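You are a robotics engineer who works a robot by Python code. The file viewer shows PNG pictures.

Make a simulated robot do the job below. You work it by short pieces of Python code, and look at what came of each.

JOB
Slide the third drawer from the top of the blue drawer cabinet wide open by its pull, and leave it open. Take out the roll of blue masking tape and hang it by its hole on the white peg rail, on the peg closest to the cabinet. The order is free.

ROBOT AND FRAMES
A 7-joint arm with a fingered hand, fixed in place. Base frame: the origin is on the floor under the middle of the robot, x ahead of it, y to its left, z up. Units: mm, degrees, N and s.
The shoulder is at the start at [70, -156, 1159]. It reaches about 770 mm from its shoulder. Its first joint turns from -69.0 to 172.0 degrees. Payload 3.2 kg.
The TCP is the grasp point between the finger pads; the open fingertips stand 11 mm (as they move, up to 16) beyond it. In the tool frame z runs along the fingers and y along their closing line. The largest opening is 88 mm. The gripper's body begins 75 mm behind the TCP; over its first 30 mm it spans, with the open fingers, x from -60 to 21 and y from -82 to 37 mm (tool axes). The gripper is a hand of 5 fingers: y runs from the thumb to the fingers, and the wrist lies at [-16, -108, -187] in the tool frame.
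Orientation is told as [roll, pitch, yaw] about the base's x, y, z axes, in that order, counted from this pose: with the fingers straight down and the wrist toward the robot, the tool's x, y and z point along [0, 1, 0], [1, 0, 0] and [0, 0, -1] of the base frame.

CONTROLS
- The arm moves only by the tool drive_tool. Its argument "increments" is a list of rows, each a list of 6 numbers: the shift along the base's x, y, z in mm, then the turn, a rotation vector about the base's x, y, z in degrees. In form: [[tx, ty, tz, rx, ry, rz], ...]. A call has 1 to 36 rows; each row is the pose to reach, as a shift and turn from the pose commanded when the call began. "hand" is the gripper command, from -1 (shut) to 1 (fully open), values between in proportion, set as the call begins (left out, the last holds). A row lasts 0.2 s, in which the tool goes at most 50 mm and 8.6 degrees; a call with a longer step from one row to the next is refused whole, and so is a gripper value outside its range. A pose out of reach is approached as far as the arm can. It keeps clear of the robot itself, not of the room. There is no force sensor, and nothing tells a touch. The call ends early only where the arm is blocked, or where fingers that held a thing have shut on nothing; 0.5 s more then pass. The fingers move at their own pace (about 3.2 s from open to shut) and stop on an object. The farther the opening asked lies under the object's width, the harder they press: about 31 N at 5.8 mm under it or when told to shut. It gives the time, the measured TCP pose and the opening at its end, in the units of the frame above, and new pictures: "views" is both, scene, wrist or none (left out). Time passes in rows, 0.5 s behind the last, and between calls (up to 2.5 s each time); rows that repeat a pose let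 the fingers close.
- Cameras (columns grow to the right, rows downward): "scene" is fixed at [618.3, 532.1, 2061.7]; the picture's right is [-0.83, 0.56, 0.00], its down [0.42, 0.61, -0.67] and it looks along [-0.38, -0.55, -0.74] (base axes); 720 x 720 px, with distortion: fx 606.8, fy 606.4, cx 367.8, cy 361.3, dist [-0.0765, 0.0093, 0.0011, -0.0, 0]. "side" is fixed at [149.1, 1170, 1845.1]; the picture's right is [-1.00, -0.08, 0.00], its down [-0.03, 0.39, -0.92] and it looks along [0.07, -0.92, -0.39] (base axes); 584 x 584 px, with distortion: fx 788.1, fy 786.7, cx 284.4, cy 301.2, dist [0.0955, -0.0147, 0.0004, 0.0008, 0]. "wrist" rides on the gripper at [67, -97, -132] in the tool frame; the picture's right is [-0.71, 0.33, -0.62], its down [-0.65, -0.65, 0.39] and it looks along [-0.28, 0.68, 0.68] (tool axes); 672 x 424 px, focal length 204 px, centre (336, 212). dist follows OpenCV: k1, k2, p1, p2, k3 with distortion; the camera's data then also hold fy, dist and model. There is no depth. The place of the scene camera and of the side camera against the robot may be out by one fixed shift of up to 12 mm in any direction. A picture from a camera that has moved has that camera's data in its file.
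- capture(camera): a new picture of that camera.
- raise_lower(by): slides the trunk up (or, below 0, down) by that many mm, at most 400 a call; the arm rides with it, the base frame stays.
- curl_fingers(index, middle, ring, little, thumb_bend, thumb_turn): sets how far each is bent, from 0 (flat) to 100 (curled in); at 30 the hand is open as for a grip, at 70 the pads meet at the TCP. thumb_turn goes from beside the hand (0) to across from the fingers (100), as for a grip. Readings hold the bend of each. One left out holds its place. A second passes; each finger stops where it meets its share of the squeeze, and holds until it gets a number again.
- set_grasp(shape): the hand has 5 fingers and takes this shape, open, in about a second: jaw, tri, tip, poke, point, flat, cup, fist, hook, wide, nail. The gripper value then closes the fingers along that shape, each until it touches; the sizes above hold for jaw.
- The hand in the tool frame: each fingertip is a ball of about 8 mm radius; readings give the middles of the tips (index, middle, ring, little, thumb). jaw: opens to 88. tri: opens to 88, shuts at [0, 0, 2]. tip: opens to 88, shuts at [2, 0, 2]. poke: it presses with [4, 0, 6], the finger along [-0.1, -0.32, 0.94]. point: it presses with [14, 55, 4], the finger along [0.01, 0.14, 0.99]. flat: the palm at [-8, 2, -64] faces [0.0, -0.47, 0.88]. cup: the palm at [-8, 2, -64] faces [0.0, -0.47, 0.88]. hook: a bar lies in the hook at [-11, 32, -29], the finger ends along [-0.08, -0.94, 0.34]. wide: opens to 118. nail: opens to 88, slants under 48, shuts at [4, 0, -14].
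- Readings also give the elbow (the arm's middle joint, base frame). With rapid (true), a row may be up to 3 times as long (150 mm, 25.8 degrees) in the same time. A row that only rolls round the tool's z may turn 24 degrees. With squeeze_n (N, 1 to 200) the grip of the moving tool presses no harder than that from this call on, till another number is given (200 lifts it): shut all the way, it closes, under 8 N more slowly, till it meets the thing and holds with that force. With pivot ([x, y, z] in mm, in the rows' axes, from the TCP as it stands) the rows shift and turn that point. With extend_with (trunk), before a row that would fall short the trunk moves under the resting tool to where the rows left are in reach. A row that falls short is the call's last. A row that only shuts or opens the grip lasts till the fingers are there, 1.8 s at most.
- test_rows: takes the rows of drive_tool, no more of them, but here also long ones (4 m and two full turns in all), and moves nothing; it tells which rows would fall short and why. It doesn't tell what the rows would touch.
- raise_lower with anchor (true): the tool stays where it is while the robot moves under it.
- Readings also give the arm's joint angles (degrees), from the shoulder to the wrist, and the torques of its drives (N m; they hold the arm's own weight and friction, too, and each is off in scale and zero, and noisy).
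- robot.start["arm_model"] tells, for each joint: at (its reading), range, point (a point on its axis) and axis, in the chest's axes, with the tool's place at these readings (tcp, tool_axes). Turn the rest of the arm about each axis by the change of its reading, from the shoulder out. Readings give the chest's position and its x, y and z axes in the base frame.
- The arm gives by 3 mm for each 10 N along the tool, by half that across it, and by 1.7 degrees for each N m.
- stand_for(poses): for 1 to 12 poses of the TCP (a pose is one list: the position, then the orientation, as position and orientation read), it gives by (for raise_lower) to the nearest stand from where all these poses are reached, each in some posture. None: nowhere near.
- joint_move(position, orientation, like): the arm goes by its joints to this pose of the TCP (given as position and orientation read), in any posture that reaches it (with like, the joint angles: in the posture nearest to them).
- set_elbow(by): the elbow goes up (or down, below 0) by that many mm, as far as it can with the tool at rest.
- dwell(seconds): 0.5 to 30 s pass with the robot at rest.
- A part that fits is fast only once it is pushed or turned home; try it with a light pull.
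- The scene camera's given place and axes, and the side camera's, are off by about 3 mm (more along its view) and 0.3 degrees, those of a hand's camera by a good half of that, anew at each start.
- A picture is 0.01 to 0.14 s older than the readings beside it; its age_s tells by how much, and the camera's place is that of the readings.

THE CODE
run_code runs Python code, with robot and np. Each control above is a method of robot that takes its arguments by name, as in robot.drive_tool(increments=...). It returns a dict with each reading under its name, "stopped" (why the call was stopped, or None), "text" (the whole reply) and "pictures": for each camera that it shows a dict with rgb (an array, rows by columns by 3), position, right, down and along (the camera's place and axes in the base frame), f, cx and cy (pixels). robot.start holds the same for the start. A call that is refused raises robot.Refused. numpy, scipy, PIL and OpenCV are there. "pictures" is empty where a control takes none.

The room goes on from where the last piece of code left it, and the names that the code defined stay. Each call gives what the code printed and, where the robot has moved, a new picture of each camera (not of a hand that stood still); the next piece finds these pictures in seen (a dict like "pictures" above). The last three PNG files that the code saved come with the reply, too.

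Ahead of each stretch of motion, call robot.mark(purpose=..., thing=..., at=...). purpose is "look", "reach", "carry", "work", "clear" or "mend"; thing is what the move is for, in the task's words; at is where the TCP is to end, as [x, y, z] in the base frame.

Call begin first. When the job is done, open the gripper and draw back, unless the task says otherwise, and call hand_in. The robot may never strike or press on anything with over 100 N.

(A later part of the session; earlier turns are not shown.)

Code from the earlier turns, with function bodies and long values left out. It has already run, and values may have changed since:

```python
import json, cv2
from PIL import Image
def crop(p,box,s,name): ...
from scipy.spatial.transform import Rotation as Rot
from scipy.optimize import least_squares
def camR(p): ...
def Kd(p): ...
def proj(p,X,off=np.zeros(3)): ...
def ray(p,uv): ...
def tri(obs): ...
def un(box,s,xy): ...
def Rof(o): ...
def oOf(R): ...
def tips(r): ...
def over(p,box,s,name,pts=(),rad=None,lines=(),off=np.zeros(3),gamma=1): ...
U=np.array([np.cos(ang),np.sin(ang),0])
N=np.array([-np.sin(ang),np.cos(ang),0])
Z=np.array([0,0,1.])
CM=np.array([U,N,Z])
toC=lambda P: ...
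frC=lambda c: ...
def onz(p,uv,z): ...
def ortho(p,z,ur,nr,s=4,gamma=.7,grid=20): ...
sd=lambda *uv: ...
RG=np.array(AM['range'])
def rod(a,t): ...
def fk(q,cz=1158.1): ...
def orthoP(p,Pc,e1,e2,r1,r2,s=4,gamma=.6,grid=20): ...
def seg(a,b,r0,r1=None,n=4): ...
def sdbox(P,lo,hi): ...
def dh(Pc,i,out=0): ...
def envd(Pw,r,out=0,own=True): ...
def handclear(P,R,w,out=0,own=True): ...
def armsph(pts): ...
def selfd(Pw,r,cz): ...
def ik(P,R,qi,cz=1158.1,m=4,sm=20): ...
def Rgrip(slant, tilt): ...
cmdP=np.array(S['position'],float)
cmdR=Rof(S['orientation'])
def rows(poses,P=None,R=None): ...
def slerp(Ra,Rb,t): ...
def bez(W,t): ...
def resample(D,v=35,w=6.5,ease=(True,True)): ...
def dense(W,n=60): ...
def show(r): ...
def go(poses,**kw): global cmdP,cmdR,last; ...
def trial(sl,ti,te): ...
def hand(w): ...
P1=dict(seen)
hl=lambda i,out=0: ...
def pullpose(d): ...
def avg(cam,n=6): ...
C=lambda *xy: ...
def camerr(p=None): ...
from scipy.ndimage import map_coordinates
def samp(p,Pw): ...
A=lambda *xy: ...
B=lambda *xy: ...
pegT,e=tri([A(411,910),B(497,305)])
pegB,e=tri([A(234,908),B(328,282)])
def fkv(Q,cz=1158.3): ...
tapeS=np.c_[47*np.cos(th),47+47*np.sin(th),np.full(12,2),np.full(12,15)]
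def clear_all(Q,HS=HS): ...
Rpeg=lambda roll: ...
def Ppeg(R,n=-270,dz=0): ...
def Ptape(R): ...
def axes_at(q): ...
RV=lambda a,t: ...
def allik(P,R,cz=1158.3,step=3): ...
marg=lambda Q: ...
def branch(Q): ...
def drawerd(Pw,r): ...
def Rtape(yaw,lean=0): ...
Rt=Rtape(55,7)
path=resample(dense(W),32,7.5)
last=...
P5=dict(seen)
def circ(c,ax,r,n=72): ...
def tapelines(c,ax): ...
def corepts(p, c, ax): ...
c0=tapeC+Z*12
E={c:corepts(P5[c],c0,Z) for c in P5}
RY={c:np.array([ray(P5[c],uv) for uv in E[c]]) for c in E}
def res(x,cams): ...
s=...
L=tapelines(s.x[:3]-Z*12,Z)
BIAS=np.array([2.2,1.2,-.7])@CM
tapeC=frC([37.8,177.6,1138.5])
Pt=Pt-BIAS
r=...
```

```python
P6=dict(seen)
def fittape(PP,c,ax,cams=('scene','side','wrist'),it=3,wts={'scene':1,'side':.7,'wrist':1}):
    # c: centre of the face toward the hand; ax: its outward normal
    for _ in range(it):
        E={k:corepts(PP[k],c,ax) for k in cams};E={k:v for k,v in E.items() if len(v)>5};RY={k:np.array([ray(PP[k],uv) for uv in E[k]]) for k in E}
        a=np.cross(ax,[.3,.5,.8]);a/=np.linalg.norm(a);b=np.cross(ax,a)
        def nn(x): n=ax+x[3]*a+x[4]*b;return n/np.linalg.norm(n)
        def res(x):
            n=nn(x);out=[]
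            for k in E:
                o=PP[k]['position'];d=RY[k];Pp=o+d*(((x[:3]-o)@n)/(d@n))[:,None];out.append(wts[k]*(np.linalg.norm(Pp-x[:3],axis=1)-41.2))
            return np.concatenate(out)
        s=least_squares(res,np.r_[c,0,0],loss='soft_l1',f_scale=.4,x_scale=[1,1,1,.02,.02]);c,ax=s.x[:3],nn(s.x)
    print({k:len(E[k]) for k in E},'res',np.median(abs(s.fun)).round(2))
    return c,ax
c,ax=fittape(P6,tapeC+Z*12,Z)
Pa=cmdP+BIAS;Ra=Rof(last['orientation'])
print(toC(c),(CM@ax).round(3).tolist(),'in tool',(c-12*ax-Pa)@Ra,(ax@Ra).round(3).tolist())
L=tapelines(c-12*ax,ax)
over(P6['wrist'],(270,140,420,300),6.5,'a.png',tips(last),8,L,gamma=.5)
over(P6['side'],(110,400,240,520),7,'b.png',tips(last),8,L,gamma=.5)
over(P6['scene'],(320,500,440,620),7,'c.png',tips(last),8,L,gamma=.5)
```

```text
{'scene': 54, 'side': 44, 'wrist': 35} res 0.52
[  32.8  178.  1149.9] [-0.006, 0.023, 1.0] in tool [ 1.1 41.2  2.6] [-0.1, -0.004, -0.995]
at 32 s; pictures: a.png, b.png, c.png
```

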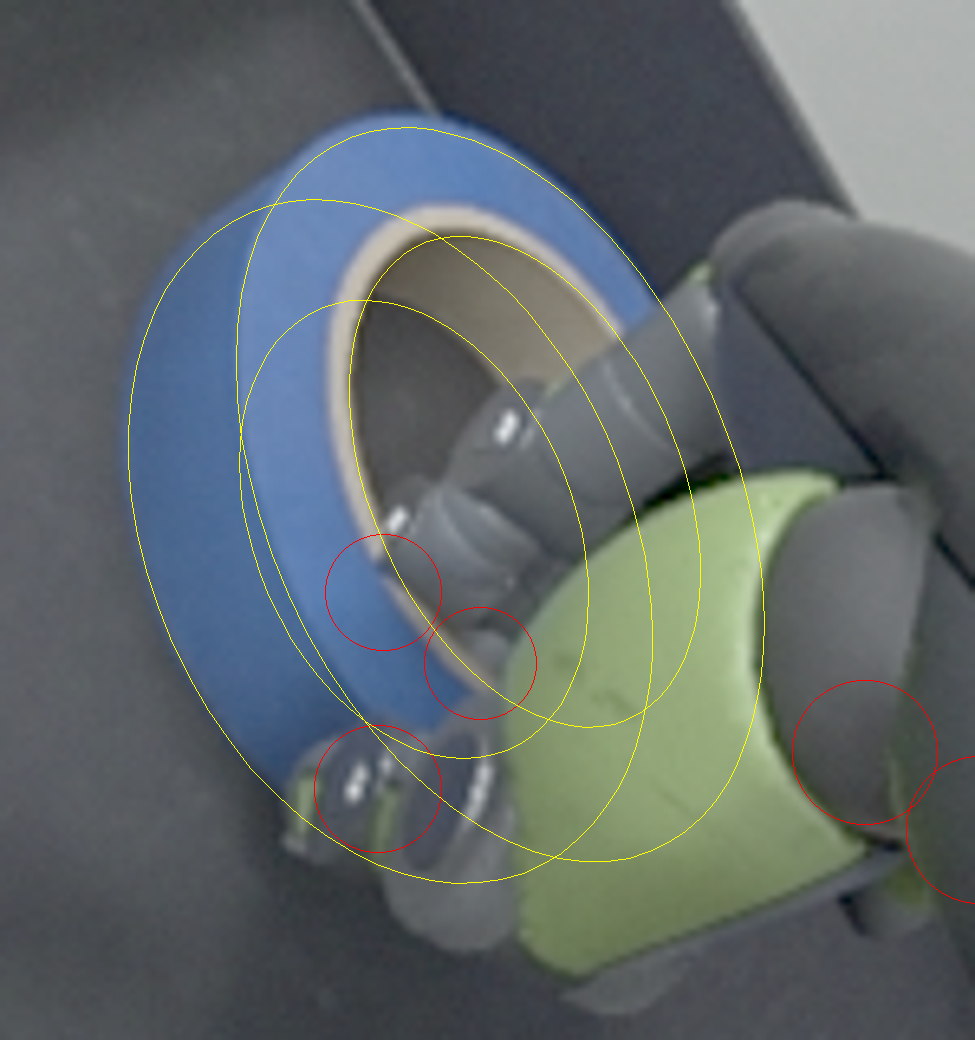

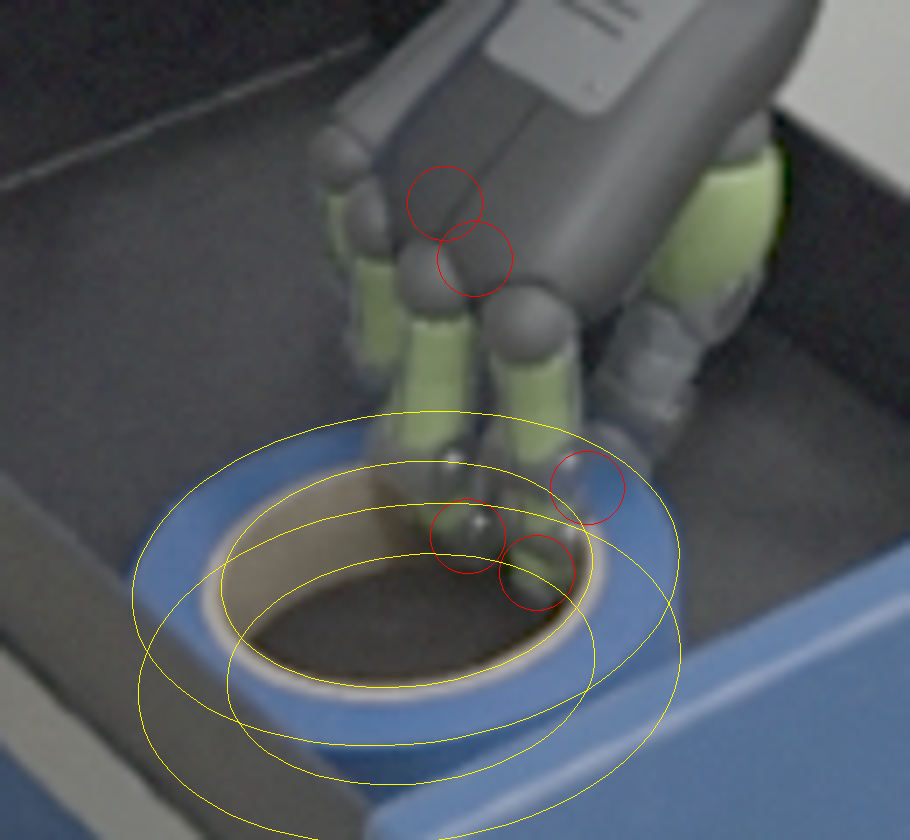

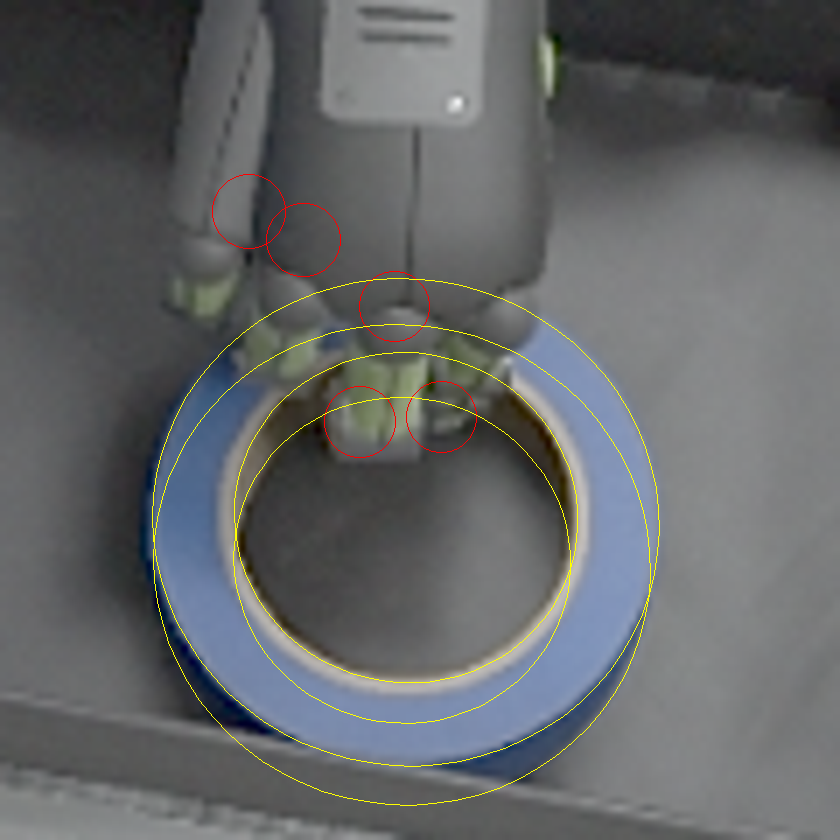

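```python
cT=np.array([1,42,2.5]);aT=np.array([-.115,0,-.993]);aT/=np.linalg.norm(aT)
def align(a,b):
    v=np.cross(a,b);return rod(v/np.linalg.norm(v),np.arctan2(np.linalg.norm(v),a@b))
def Rhang(roll): return Rpeg(roll)@align(aT,np.array([0,0,-1.]))
pegD=(pegT-pegB)/np.linalg.norm(pegT-pegB)
ROLL=58
Rh=Rhang(ROLL)
def thread(s,R):   # tape mid-plane s mm in front of the knob's face; the peg 9 mm off centre, away from the fingers
    return pegT+pegD*s-R@(cT+np.array([-4,9,0]))
Ppp=thread(35,Rh)
qa=np.array(last['joint angles']);qb,e=ik(Ppp,Rh,np.array([150,104,72,130,-145,-47,-12.]),m=10);print(qb,e)
lift=[ik(cmdP+Z*h,cmdR,qa)[0] for h in(0,25,50)]
HS=np.vstack([hand(18)[1][::3],hand(18)[1][-5:],hand(18)[0][[0,5,20]],tapeS-[0,5,0,0]])
n=22
def full(x): return np.vstack([lift,x.reshape(n,7),qb])
def cost(x):
    Q=full(x);cab,drw,sf,P,R=clear_all(Q,HS)
    dP=np.diff(P,axis=0);dR=Rot.from_matrix(R[1:]@np.transpose(R[:-1],(0,2,1))).as_rotvec(degrees=True)*5
    V=np.c_[dP,dR,np.diff(Q,axis=0)*.7]
    need=np.minimum(30,np.arange(len(Q))*14-30)
    return np.r_[V.ravel()*.3,np.diff(V,axis=0).ravel()*1.0,np.minimum(cab-45,0),np.minimum(drw-need,0)[3:],np.minimum(sf-50,0),2*np.minimum(np.minimum(Q-RG[:,0],RG[:,1]-Q)-9,0).ravel()]
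x0=np.linspace(lift[-1],qb,n+2)[1:-1].ravel()
s=least_squares(cost,x0,max_nfev=40);Q=full(s.x);cab,drw,sf,P,R=clear_all(Q,HS)
for i in range(len(Q)): print(toC(P[i]),oOf(R[i]).round(),Q[i].round(),round(cab[i]),round(drw[i]),round(sf[i]))
D=[(cmdP,cmdR)]+list(zip(P[1:-1],R[1:-1]))+[(Ppp,Rh)]
carry=resample(D,30,7);print(len(carry))
print(robot.test_rows(increments=rows(carry+[(thread(-45,Rh),Rh),(thread(-45,Rh)-Z*25,Rh)]))['text'][:300])
```

```text
[ 157.8  104.6   66.9  132.9 -154.   -48.7  -11.3] 0.032879533838389395
[  -9.7  168.6 1141.6] [-7.  0. 55.] [147.  12.  72. 103. -59. -48.  30.] 76 -44 83
[  -9.7  168.6 1166.6] [-7. -0. 55.] [148.  13.  74. 100. -57. -52.  27.] 75 -44 83
[  -9.7  168.6 1191.6] [-7. -0. 55.] [148.  12.  76.  96. -55. -56.  24.] 75 -19 83
[ -20.2  165.4 1216.4] [-7. -0. 57.] [149.  15.  78.  95. -52. -59.  20.] 72 6 87
[ -38.2  159.7 1236.6] [-7. -1. 59.] [151.  19.  79.  96. -50. -61.  16.] 64 26 78
[ -61.5  151.8 1253.2] [-8. -1. 63.] [152.  24.  80.  98. -47. -63.  10.] 58 42 74
[ -88.2  142.  1266.9] [-9. -2. 67.] [153.  30.  81. 101. -44. -65.   5.] 50 56 67
[-116.8  130.2 1278.5] [-10.  -2.  71.] [155.  37.  82. 104. -42. -67.  -1.] 45 67 64
[-145.8  116.3 1288.5] [-12.  -3.  74.] [156.  43.  83. 107. -40. -70.  -6.] 43 78 58
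[-173.8   99.5 1297.5] [-14.  -4.  77.] [157.  50.  83. 109. -39. -73. -12.] 52 90 54
[-200.5   80.9 1306.2] [-17.  -4.  80.] [158.  56.  84. 110. -38. -77. -17.] 48 104 48
[-225.4   61.4 1315.5] [-20.  -4.  81.] [158.  61.  86. 110. -39. -81. -21.] 41 121 46
[-247.1   40.8 1324.9] [-24.  -4.  81.] [159.  65.  87. 110. -40. -85. -24.] 43 138 49
[-264.5   18.9 1333.9] [-29.  -4.  80.] [160.  69.  89. 109. -44. -87. -27.] 43 153 58
[-277.6   -4.3 1342.4] [-34.  -4.  78.] [160.  72.  90. 109. -48. -89. -30.] 49 164 69
[-287.7  -28.2 1350. ] [-39.  -4.  76.] [161.  74.  91. 110. -53. -90. -32.] 54 174 80
[-295.5  -52.5 1356.9] [-45.  -5.  72.] [161.  77.  92. 111. -59. -89. -34.] 62 181 89
[-301.8  -76.8 1362.8] [-50.  -6.  69.] [161.  80.  92. 113. -65. -87. -36.] 67 189 96
[-306.8 -101.1 1368. ] [-56.  -8.  65.] [161.  84.  92. 116. -72. -84. -37.] 70 199 102
[-311.2 -125.3 1372.3] [-62. -10.  62.] [161.  87.  91. 120. -79. -80. -37.] 73 213 107
[-315.1 -149.2 1375.9] [-68. -13.  58.] [161.  91.  89. 123. -88. -76. -37.] 77 230 113
[-318.8 -173.  1379. ] [-74. -16.  55.] [161.  95.  86. 127. -97. -70. -35.] 81 251 122
[-322.6 -196.6 1381.5] [-79. -20.  52.] [ 160.   98.   82.  130. -109.  -65.  -32.] 85 274 135
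[-326.8 -220.  1383.7] [-85. -24.  49.] [ 160.  101.   78.  132. -122.  -59.  -28.] 89 300 152
[-331.5 -243.3 1385.6] [-91. -28.  47.] [ 159.  104.   73.  133. -137.  -53.  -21.] 94 299 173
[-336.9 -266.5 1387.3] [-97. -32.  45.] [ 158.  105.   67.  133. -154.  -49.  -11.] 101 294 198
28
every row is in reach
fingertips at the last pose, as now bent (base frame): [[519.0, -392.0, 1350.0], [512.0, -398.0, 1366.0], [457.0, -373.0, 1368.0], [446.0, -375.0, 1377.0], [498.0, -410.0, 1345.0]]
at 32 s; pictures: scene, wrist, side
```

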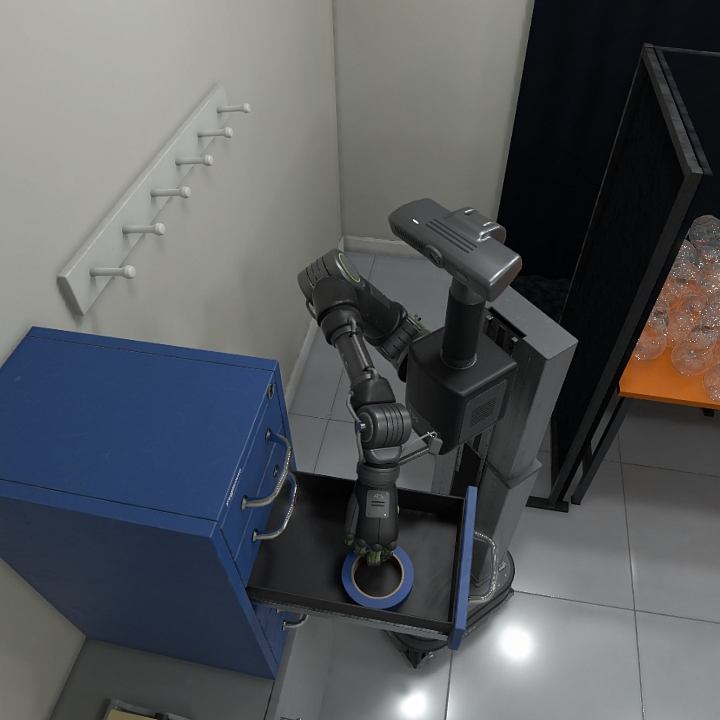

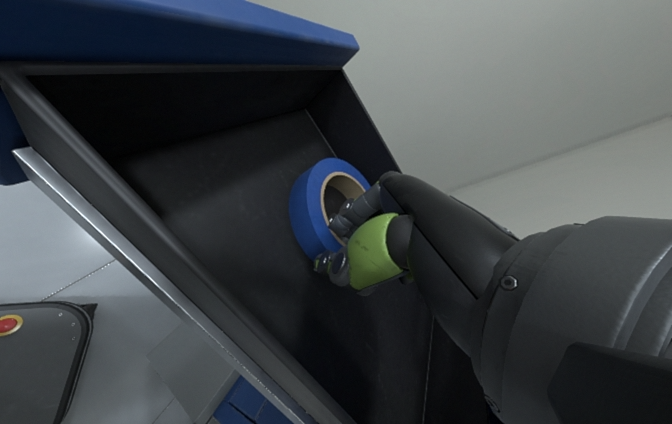

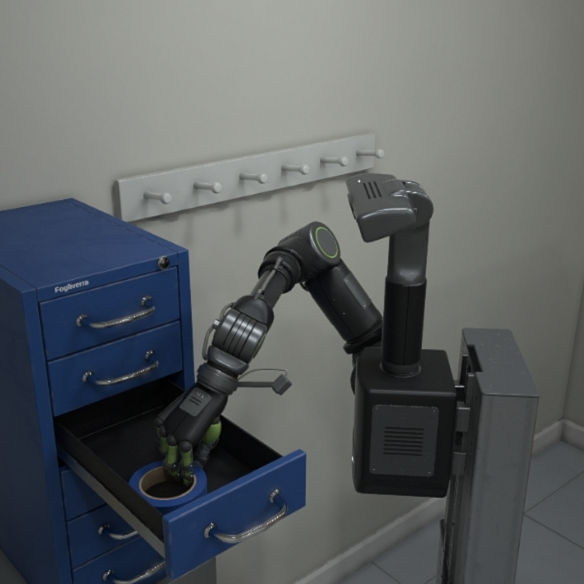

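```python
robot.mark(purpose='carry',thing='roll of blue masking tape',at=[float(v) for v in thread(-42,Rh)-Z*22])
r=go(resample(D[:3],20,7))
P7={c:robot.capture(camera=c)['pictures'][c] for c in('scene','side','wrist')}
Pa=cmdP+BIAS;Ra=Rof(last['orientation'])
c,ax=fittape(P7,Pa+Ra@(cT+12*aT),Ra@aT)
print(toC(c),(CM@ax).round(3).tolist(),'in tool',(c-12*ax-Pa)@Ra,(ax@Ra).round(3).tolist())
```

```text
stopped None | t 33.8 pos [368.8, 193.8, 1190.9] C [  -8.1  170.9 1190.9] ori [-7.1, 0.1, 55.4] w 10.7
 err C [ 1.6  2.3 -0.7] rot [-0.1 -0.   0.4]
 q [148.4, 11.4, 75.5, 94.8, -54.0, -55.6, 23.6] tau [8.0, 5.24, 4.29, -5.66, -0.33, 0.7, -0.03] chest 1159.3
 bend [67.0, 65.0, 100.0, 100.0, 64.0, 100.0] tips [[9.8, 12.6, 1.5], [-6.6, 13.4, 2.6], [-28.1, -3.4, -55.5], [-41.3, -5.3, -59.4], [-0.6, -13.3, 0.8]]
{'scene': 56, 'side': 54, 'wrist': 35} res 0.24
[  33.   182.8 1197.2] [0.062, 0.029, 0.998] in tool [ 6.1 41.4  4.9] [-0.105, 0.065, -0.992]
at 34 s; pictures: scene, wrist, side
```

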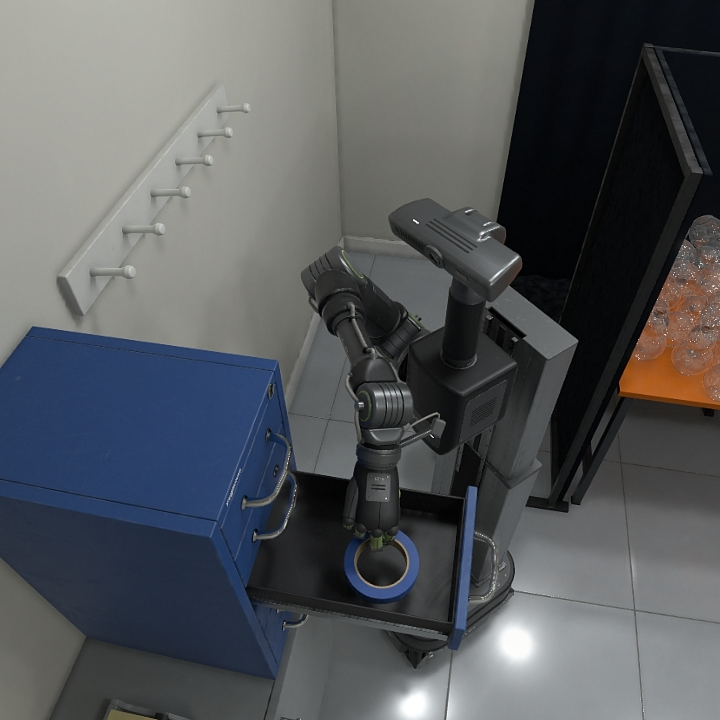

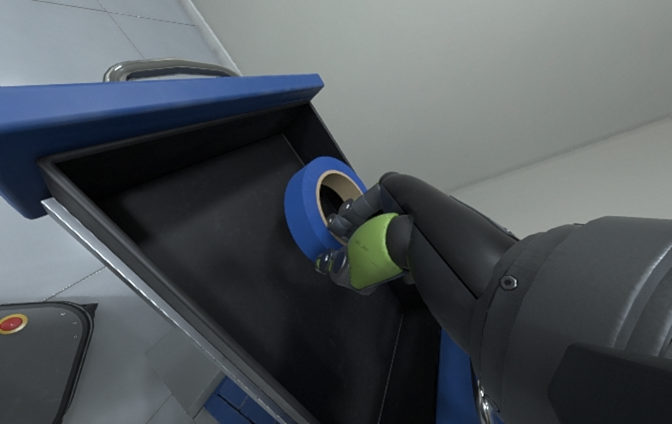

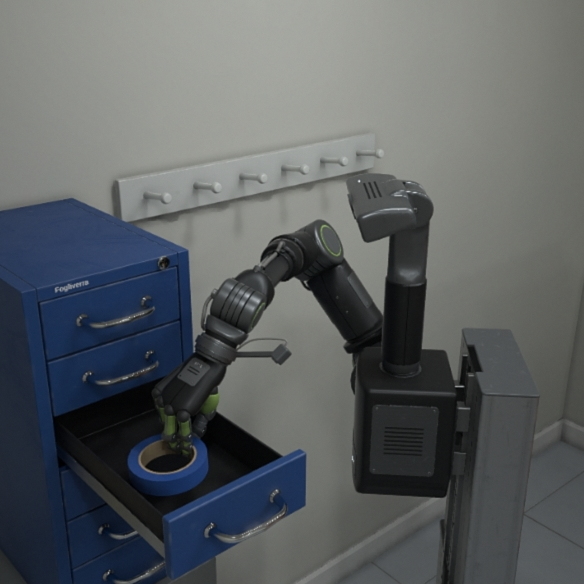

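```python
P8=dict(seen)
c,ax=fittape(P8,c,ax)
print(toC(c),(CM@ax).round(3).tolist(),'in tool',(c-12*ax-Pa)@Ra,(ax@Ra).round(3).tolist())
rr=robot.capture(camera='wrist');print(rr['text'][:600])
ims=[]
for p in(P6['wrist'],P7['wrist'],P8['wrist'],rr['pictures']['wrist']):
    a=(255*(p['rgb'][145:300,275:385]/255.)**.5).astype(np.uint8);ims.append(cv2.resize(a,None,fx=4,fy=4,interpolation=cv2.INTER_CUBIC))
Image.fromarray(np.hstack(ims)).save('a.png')
over(P8['side'],(110,380,240,510),7,'b.png',gamma=.5)
over(P8['scene'],(320,490,440,610),7,'c.png',gamma=.5)
```

```text
{'scene': 56, 'side': 54, 'wrist': 37} res 0.23
[  33.   182.9 1197.2] [0.062, 0.03, 0.998] in tool [ 6.1 41.4  4.8] [-0.105, 0.065, -0.992]
taken
at 34 s; pictures: a.png, b.png, c.png
```

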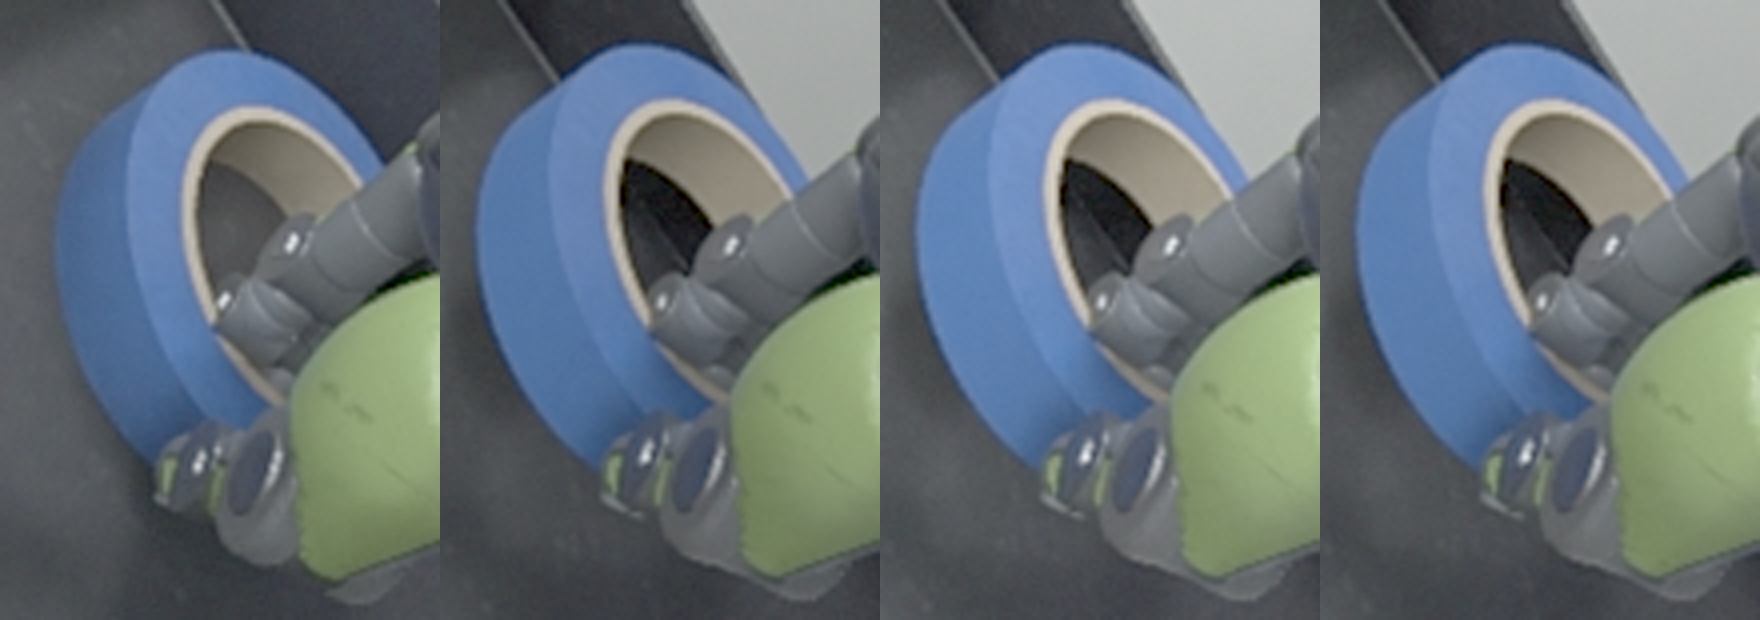

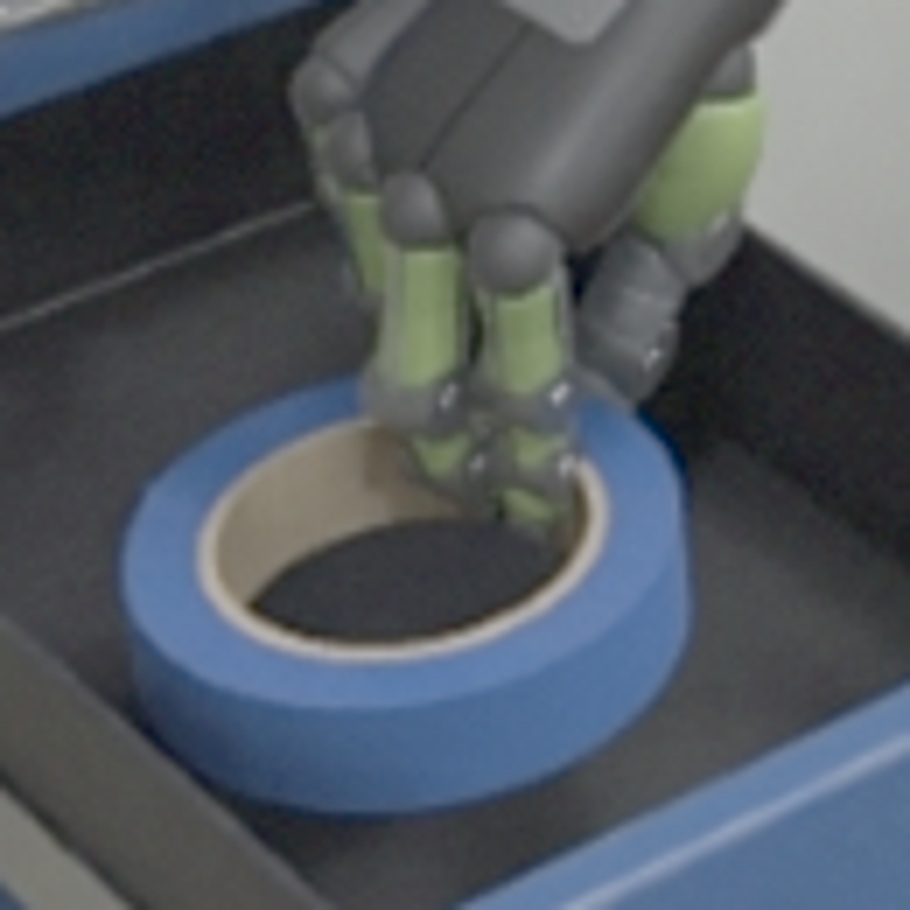

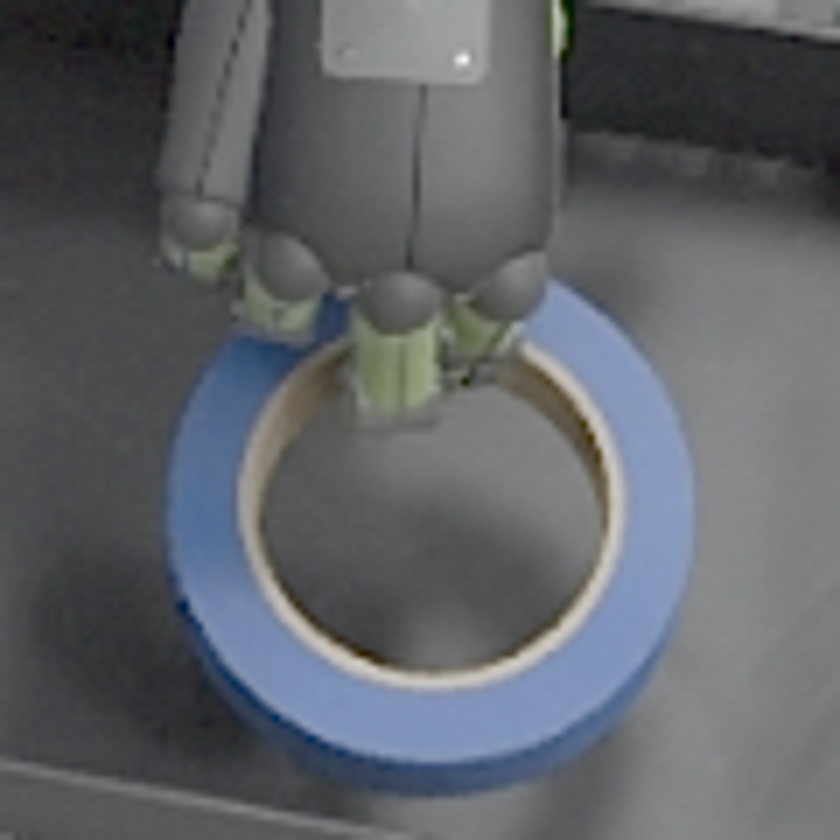

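```python
cT=np.array([6.5,41.4,4.])
Ppp2=thread(38,Rh)-BIAS
D2=D[2:];k=len(D2)
D2=[(cmdP,cmdR)]+[(p+(Ppp2-Ppp)*np.clip((i-10)/(k-11),0,1),R) for i,(p,R) in enumerate(D2)][1:]
carry=resample(D2,28,6.5)
t=robot.test_rows(increments=rows(carry))['text'];print(len(carry),t[:100])
if t.startswith('every'):
    r=go(carry)
```

```text
29 every row is in reach
fingertips at the last pose, as now bent (base frame): [[456.0, -338.0, 1390.0
stopped None | t 40.1 pos [444.9, -346.3, 1390.4] C [-338.5 -263.1 1390.4] ori [-96.7, -31.8, 45.5] w 12.2
 err C [ 2.9 -0.5 -2.6] rot [-0.2  0.1  0.2]
 q [142.6, 102.9, 82.1, 132.9, -152.6, -48.1, -8.5] tau [4.77, -6.43, 5.52, -0.91, -0.68, 0.56, -0.01] chest 1157.2
 bend [67.0, 67.0, 100.0, 100.0, 64.0, 100.0] tips [[9.8, 12.2, 1.2], [-9.6, 12.1, 3.2], [-28.1, -3.4, -55.5], [-41.3, -5.3, -59.4], [0.4, -13.9, 1.9]]
at 40 s; pictures: scene, wrist, side
```

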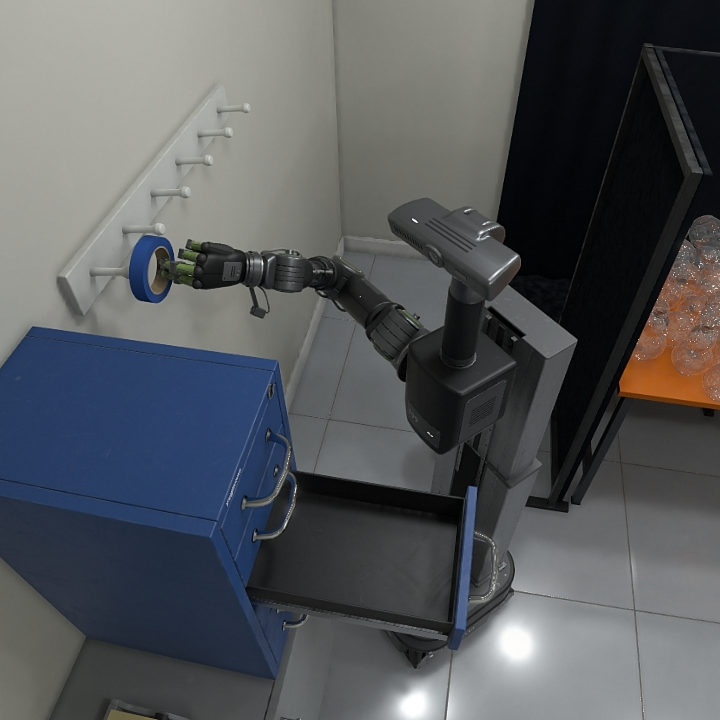

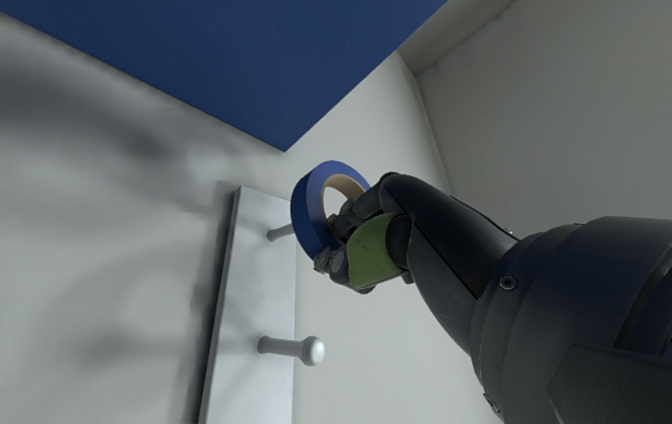

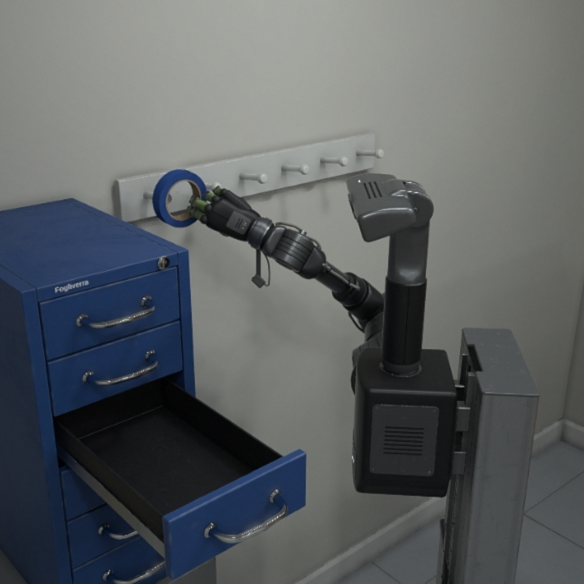

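```python
P9={c:avg(c,3) for c in('scene','side','wrist')}
Pa=cmdP+BIAS;Ra=Rof(last['orientation']);print(camerr(P9['wrist']))
def bluemask(p):
    a=p.get('f32',p['rgb'].astype(float));return (a[...,2]-a[...,0])/(a[...,2]+a[...,0]+8)
def silpts(p,c,ax):
    pts=np.vstack([proj(p,l) for l in tapelines(c,ax)[::2]]).astype(np.float32);h=cv2.convexHull(pts)[:,0];m=h.mean(0);a=p.get('f32',p['rgb'].astype(float));out=[]
    for v in h:
        d=(v-m)/np.linalg.norm(v-m);ts=np.arange(-4,5,.1);uv=v+ts[:,None]*d
        s=np.stack([map_coordinates(a[...,k],[uv[:,1],uv[:,0]],order=1) for k in range(3)],1);b=(s[:,2]-s[:,0])/(s[:,2]+s[:,0]+8)
        if b[:20].max()<.3 or b[-8:].mean()>.1 or s[-8:,0].mean()<70: continue
        thv=(s[-8:,0].mean()+s[:,0].min())/2;i=np.where(s[:,0]<thv)[0][-1];out.append(uv[i])
    return np.array(out)
def fitsil(PP,c,ax,cams=('scene','side')):
    for _ in range(3):
        E={k:silpts(PP[k],c,ax) for k in cams}
        a=np.cross(ax,[.3,.5,.8]);a/=np.linalg.norm(a);b=np.cross(ax,a)
        def nn(x): n=ax+x[3]*a+x[4]*b;return n/np.linalg.norm(n)
        def res(x):
            from scipy.spatial import ConvexHull
            n=nn(x);out=[]
            for k in E:
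                pts=np.vstack([proj(PP[k],circ(x[:3]+n*s,n,x[5])) for s in(-12,12)]);eq=ConvexHull(pts).equations
                out.append((E[k]@eq[:,:2].T+eq[:,2]).max(1))
            return np.concatenate(out)
        s=least_squares(res,np.r_[c,0,0,56.5],loss='soft_l1',f_scale=.3,x_scale=[1,1,1,.02,.02,1]);c,ax=s.x[:3],nn(s.x)
    print({k:len(E[k]) for k in E},'res',np.median(abs(s.fun)).round(2),'R',s.x[5].round(1));return c,ax
c,ax=fitsil(P9,Pa+Ra@cT,Ra@aT)
print('tape',toC(c),(CM@ax).round(3).tolist(),'in tool',(c-Pa)@Ra,(ax@Ra).round(3).tolist())
print('peg line at tape',toC(pegT+pegD*38),'rel tool axes',(pegT+pegD*38-c)@Ra)
L=tapelines(c,ax)+[np.array([pegB,pegT]),circ(pegT,pegD,11.5),np.array([pegB,pegT])-U*125.5]
over(P9['wrist'],(220,140,420,380),4.5,'a.png',tips(last),8,L,gamma=.6)
over(P9['side'],(110,150,260,250),7,'b.png',tips(last),8,L,gamma=.6)
over(P9['scene'],(70,210,240,330),6,'c.png',tips(last),8,L,gamma=.6)
```

```text
[ 0.4 -1.3 -1.7]
{'scene': 64, 'side': 62} res 0.32 R 55.4
tape [-301.5 -265.9 1418.5] [0.01, 1.0, -0.016] in tool [-1.9 45.8  4.8] [-0.096, 0.003, -0.995]
peg line at tape [-295.4 -265.6 1417.3] rel tool axes [ 4.2  4.6 -0.7]
at 40 s; pictures: a.png, b.png, c.png
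```

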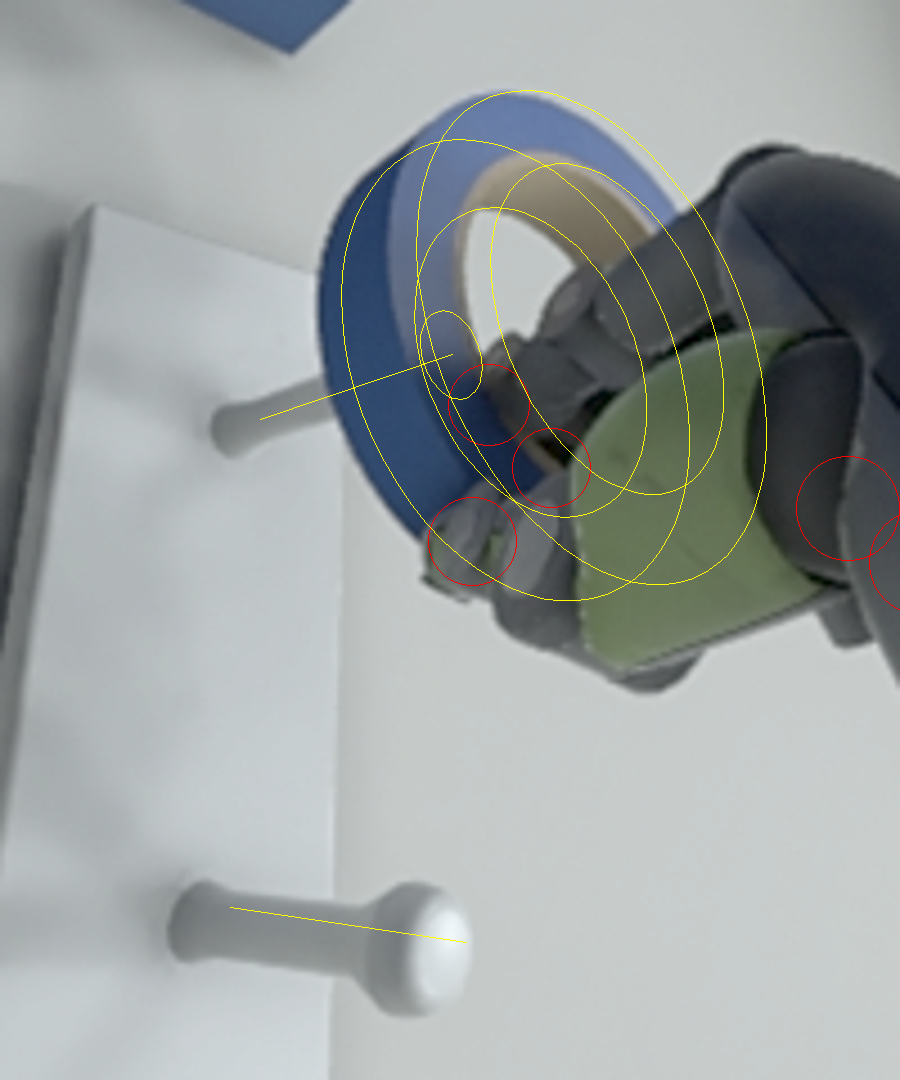

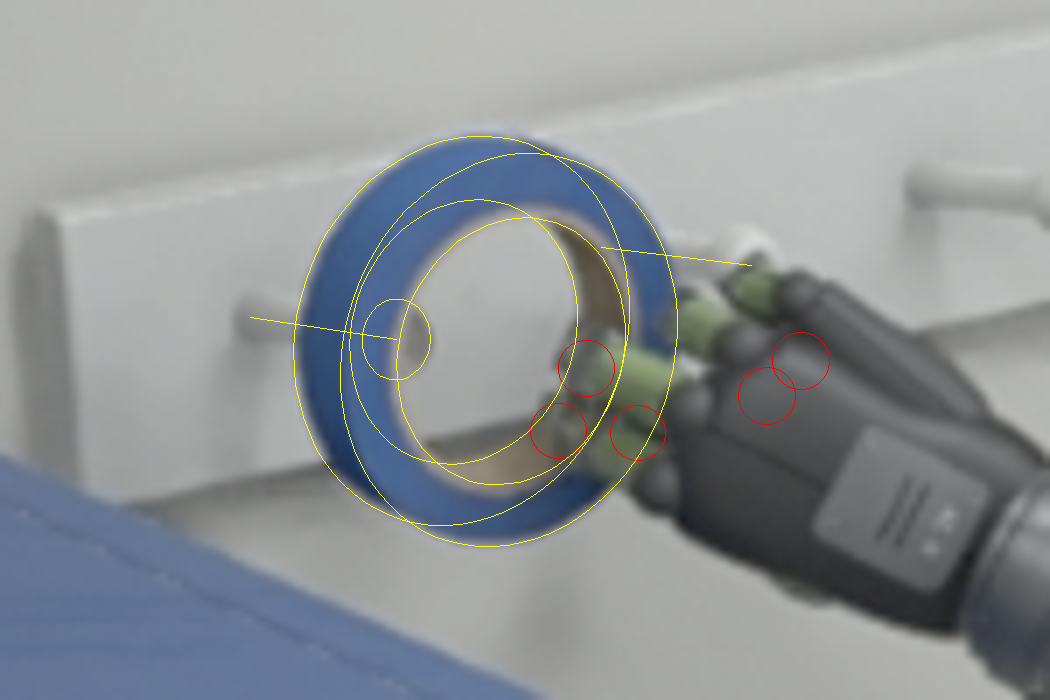

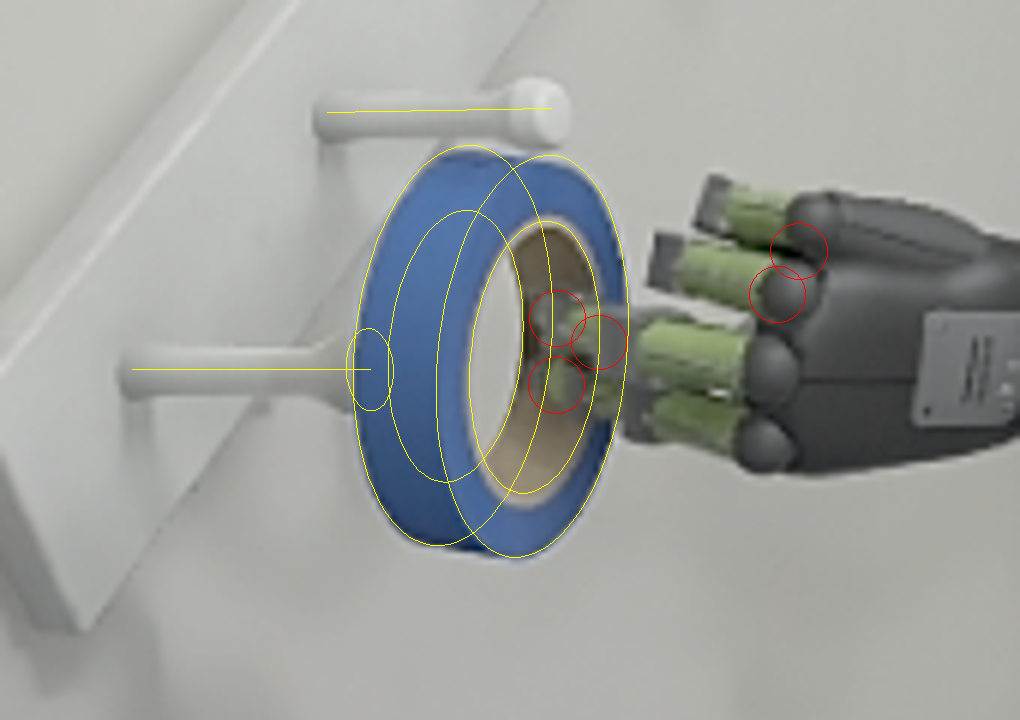

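```python
c2,ax2=fitsil(P9,c,ax,cams=('scene','wrist'))
p2,e=tri([(P9['scene'],un((70,210),6,(545,112))),(P9['wrist'],un((220,140),4.5,(441,950)))])
p2s,e2=tri([(P9['scene'],un((70,210),6,(545,112))),(P1['side'],un((105,160),8,(900,220)))])
print('scene+wrist: tape',toC(c2),(CM@ax2).round(2).tolist(),'peg2',toC(p2),'diff',CM@(c2-p2),e)
print('scene+side : tape',toC(c),'peg2',toC(p2s),'diff',CM@(c-p2s))
cc=toC(c);fin=np.array([-294.2,-347,1378.8])
Wc=[cc,np.array([-302,-295,1405]),np.array([-302,-350,1412]),fin]
Wd=dense([(cmdP+(w-cc)@CM,cmdR) for w in Wc]);hang=resample(Wd,11)
f,b=hand(14);H=np.vstack([f[:10],f[20:],b,seg([-30,22,-28],[-28,-3,-55],10,8),seg([-47,20,-40],[-41,-5,-59],10,8)])
pegS=np.array(seg(pegB,pegT-pegD*15,7.5,7.5,14)+seg(pegT-pegD*10,pegT-pegD*5,11.8,11.8,2))
for P,R in hang:
    ct=c+P-cmdP;v=pegS[:,:3]-ct;h=v@ax;rad=np.linalg.norm(v-h[:,None]*ax,axis=1)
    dt=(np.hypot(38-rad,np.maximum(abs(h)-12,0))-pegS[:,3]).min()
    Hw=ct+(H[:,:3]-[2,43,4])@R.T
    dk=[(np.linalg.norm(Hw[:,None]-(pegS[:,:3]-U*o)[None],axis=2)-H[:,3,None]-pegS[None,:,3]).min() for o in(0,125.5)]
    print(toC(ct),round(dt,1),np.round(dk))
print(robot.test_rows(increments=rows(hang+[(hang[-1][0]+N*d,cmdR) for d in(50,80,110)]))['text'][:250],len(hang))
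```

```text
{'scene': 66, 'wrist': 37} res 0.27 R 56.2
scene+wrist: tape [-303.2 -268.  1414.7] [0.01, 1.0, -0.02] peg2 [-421.7 -307.1 1409.4] diff [118.5  39.1   5.3] [array([-0.1,  0.2]), array([0.3, 0.4])]
scene+side : tape [-301.5 -265.9 1418.5] peg2 [-420.7 -305.1 1412.2] diff [119.2  39.2   6.3]
[-301.6 -269.3 1417. ] 27.5 [31. 62.]
[-301.7 -276.5 1414.6] 24.1 [27. 60.]
[-301.7 -287.1 1412.1] 20.3 [21. 57.]
[-301.6 -297.7 1410.1] 19.0 [18. 56.]
[-301.4 -308.4 1408.2] 18.5 [13. 55.]
[-300.9 -319.  1405.9] 17.5 [ 8. 55.]
[-300.2 -329.3 1402.8] 16.1 [ 4. 56.]
[-298.9 -338.8 1397.8] 15.2 [ 4. 53.]
[-296.8 -345.5 1389.7] 10.9 [ 8. 53.]
[-295.1 -347.1 1382.5] 4.0 [ 9. 56.]
[-294.2 -347.  1378.8] 0.4 [10. 58.]
every row is in reach
fingertips at the last pose, as now bent (base frame): [[440.0, -312.0, 1351.0], [432.0, -319.0, 1368.0], [376.0, -289.0, 1369.0], [366.0, -292.0, 1379.0], [421.0, -331.0, 1345.0]] 11
at 40 s; pictures: scene, wrist, side
```

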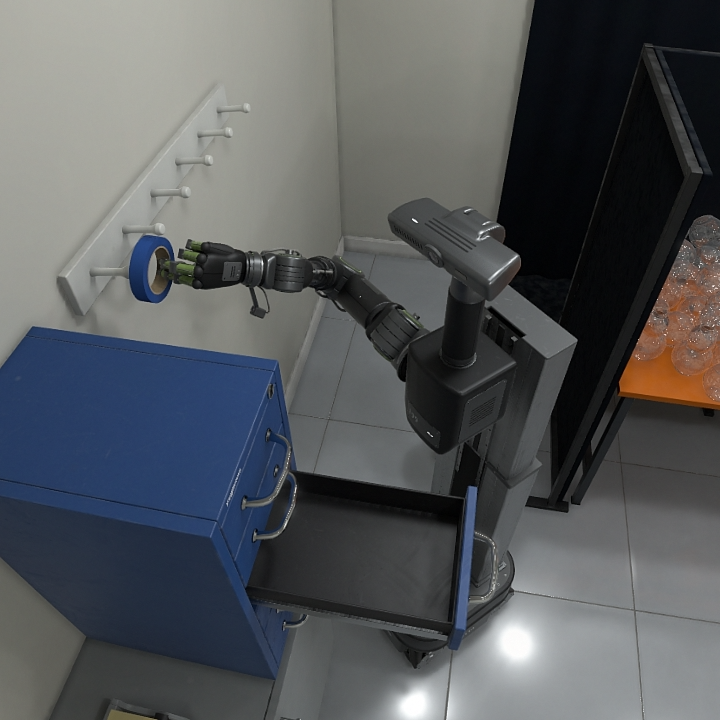

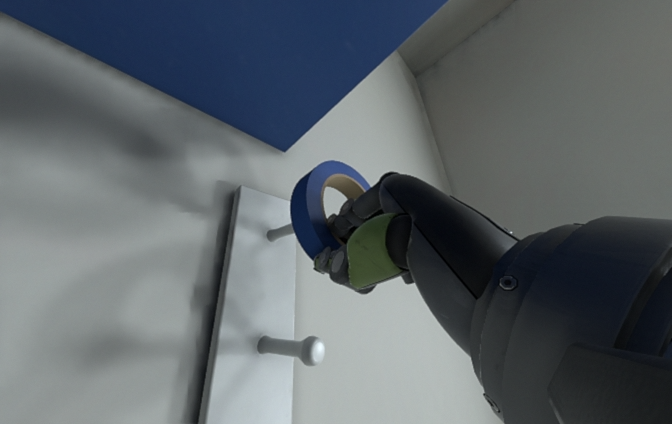

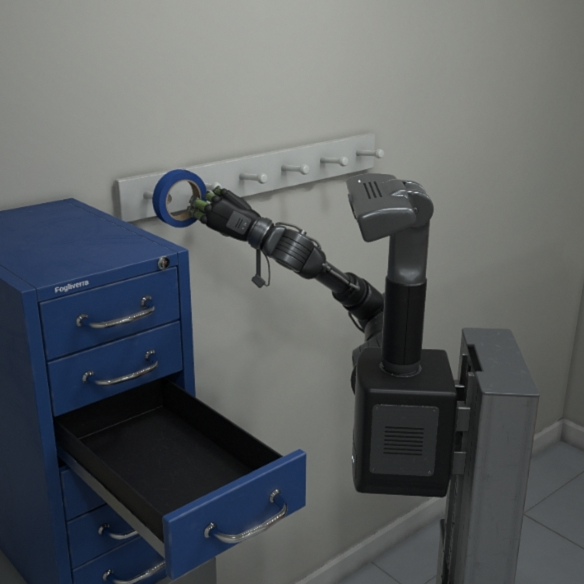

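```python
fin=np.array([-294.0,-347,1379.3])
Wc=[cc,np.array([-305,-295,1402]),np.array([-307,-350,1405]),fin]
hang=resample(dense([(cmdP+(w-cc)@CM,cmdR) for w in Wc]),11)
robot.mark(purpose='carry',thing='roll of blue masking tape, onto the peg closest to the cabinet',at=[float(v) for v in hang[-1][0]])
r=go(hang)
P10={k:avg(k,2) for k in('scene','side','wrist')}
c3,ax3=fitsil(P10,frC(fin),ax);print(toC(c3),(CM@ax3).round(3).tolist())
over(P10['wrist'],(220,130,420,330),5,'a.png',gamma=.6)
over(P10['side'],(100,160,250,260),7,'b.png',gamma=.6)
over(P10['scene'],(50,220,220,340),6,'c.png',gamma=.6)
```

```text
stopped None | t 43.4 pos [505.7, -398.2, 1354.5] C [-332.6 -342.8 1354.5] ori [-96.3, -31.9, 45.2] w 12.2
 err C [1.3 0.9 0.7] rot [0.1 0.3 0.1]
 q [169.2, 105.1, 45.8, 120.8, -164.3, -36.4, -8.4] tau [7.02, -9.76, 6.17, 0.52, -0.62, 0.54, 0.1] chest 1157.1
 bend [67.0, 67.0, 100.0, 100.0, 64.0, 100.0] tips [[9.8, 12.2, 1.2], [-9.6, 12.1, 3.2], [-28.1, -3.4, -55.5], [-41.3, -5.3, -59.4], [0.4, -13.9, 1.9]]
{'scene': 55, 'side': 43} res 0.25 R 55.7
[-292.9 -344.1 1381.3] [0.014, 1.0, -0.017]
at 43 s; pictures: scene, wrist, side, a.png, b.png, c.png
```

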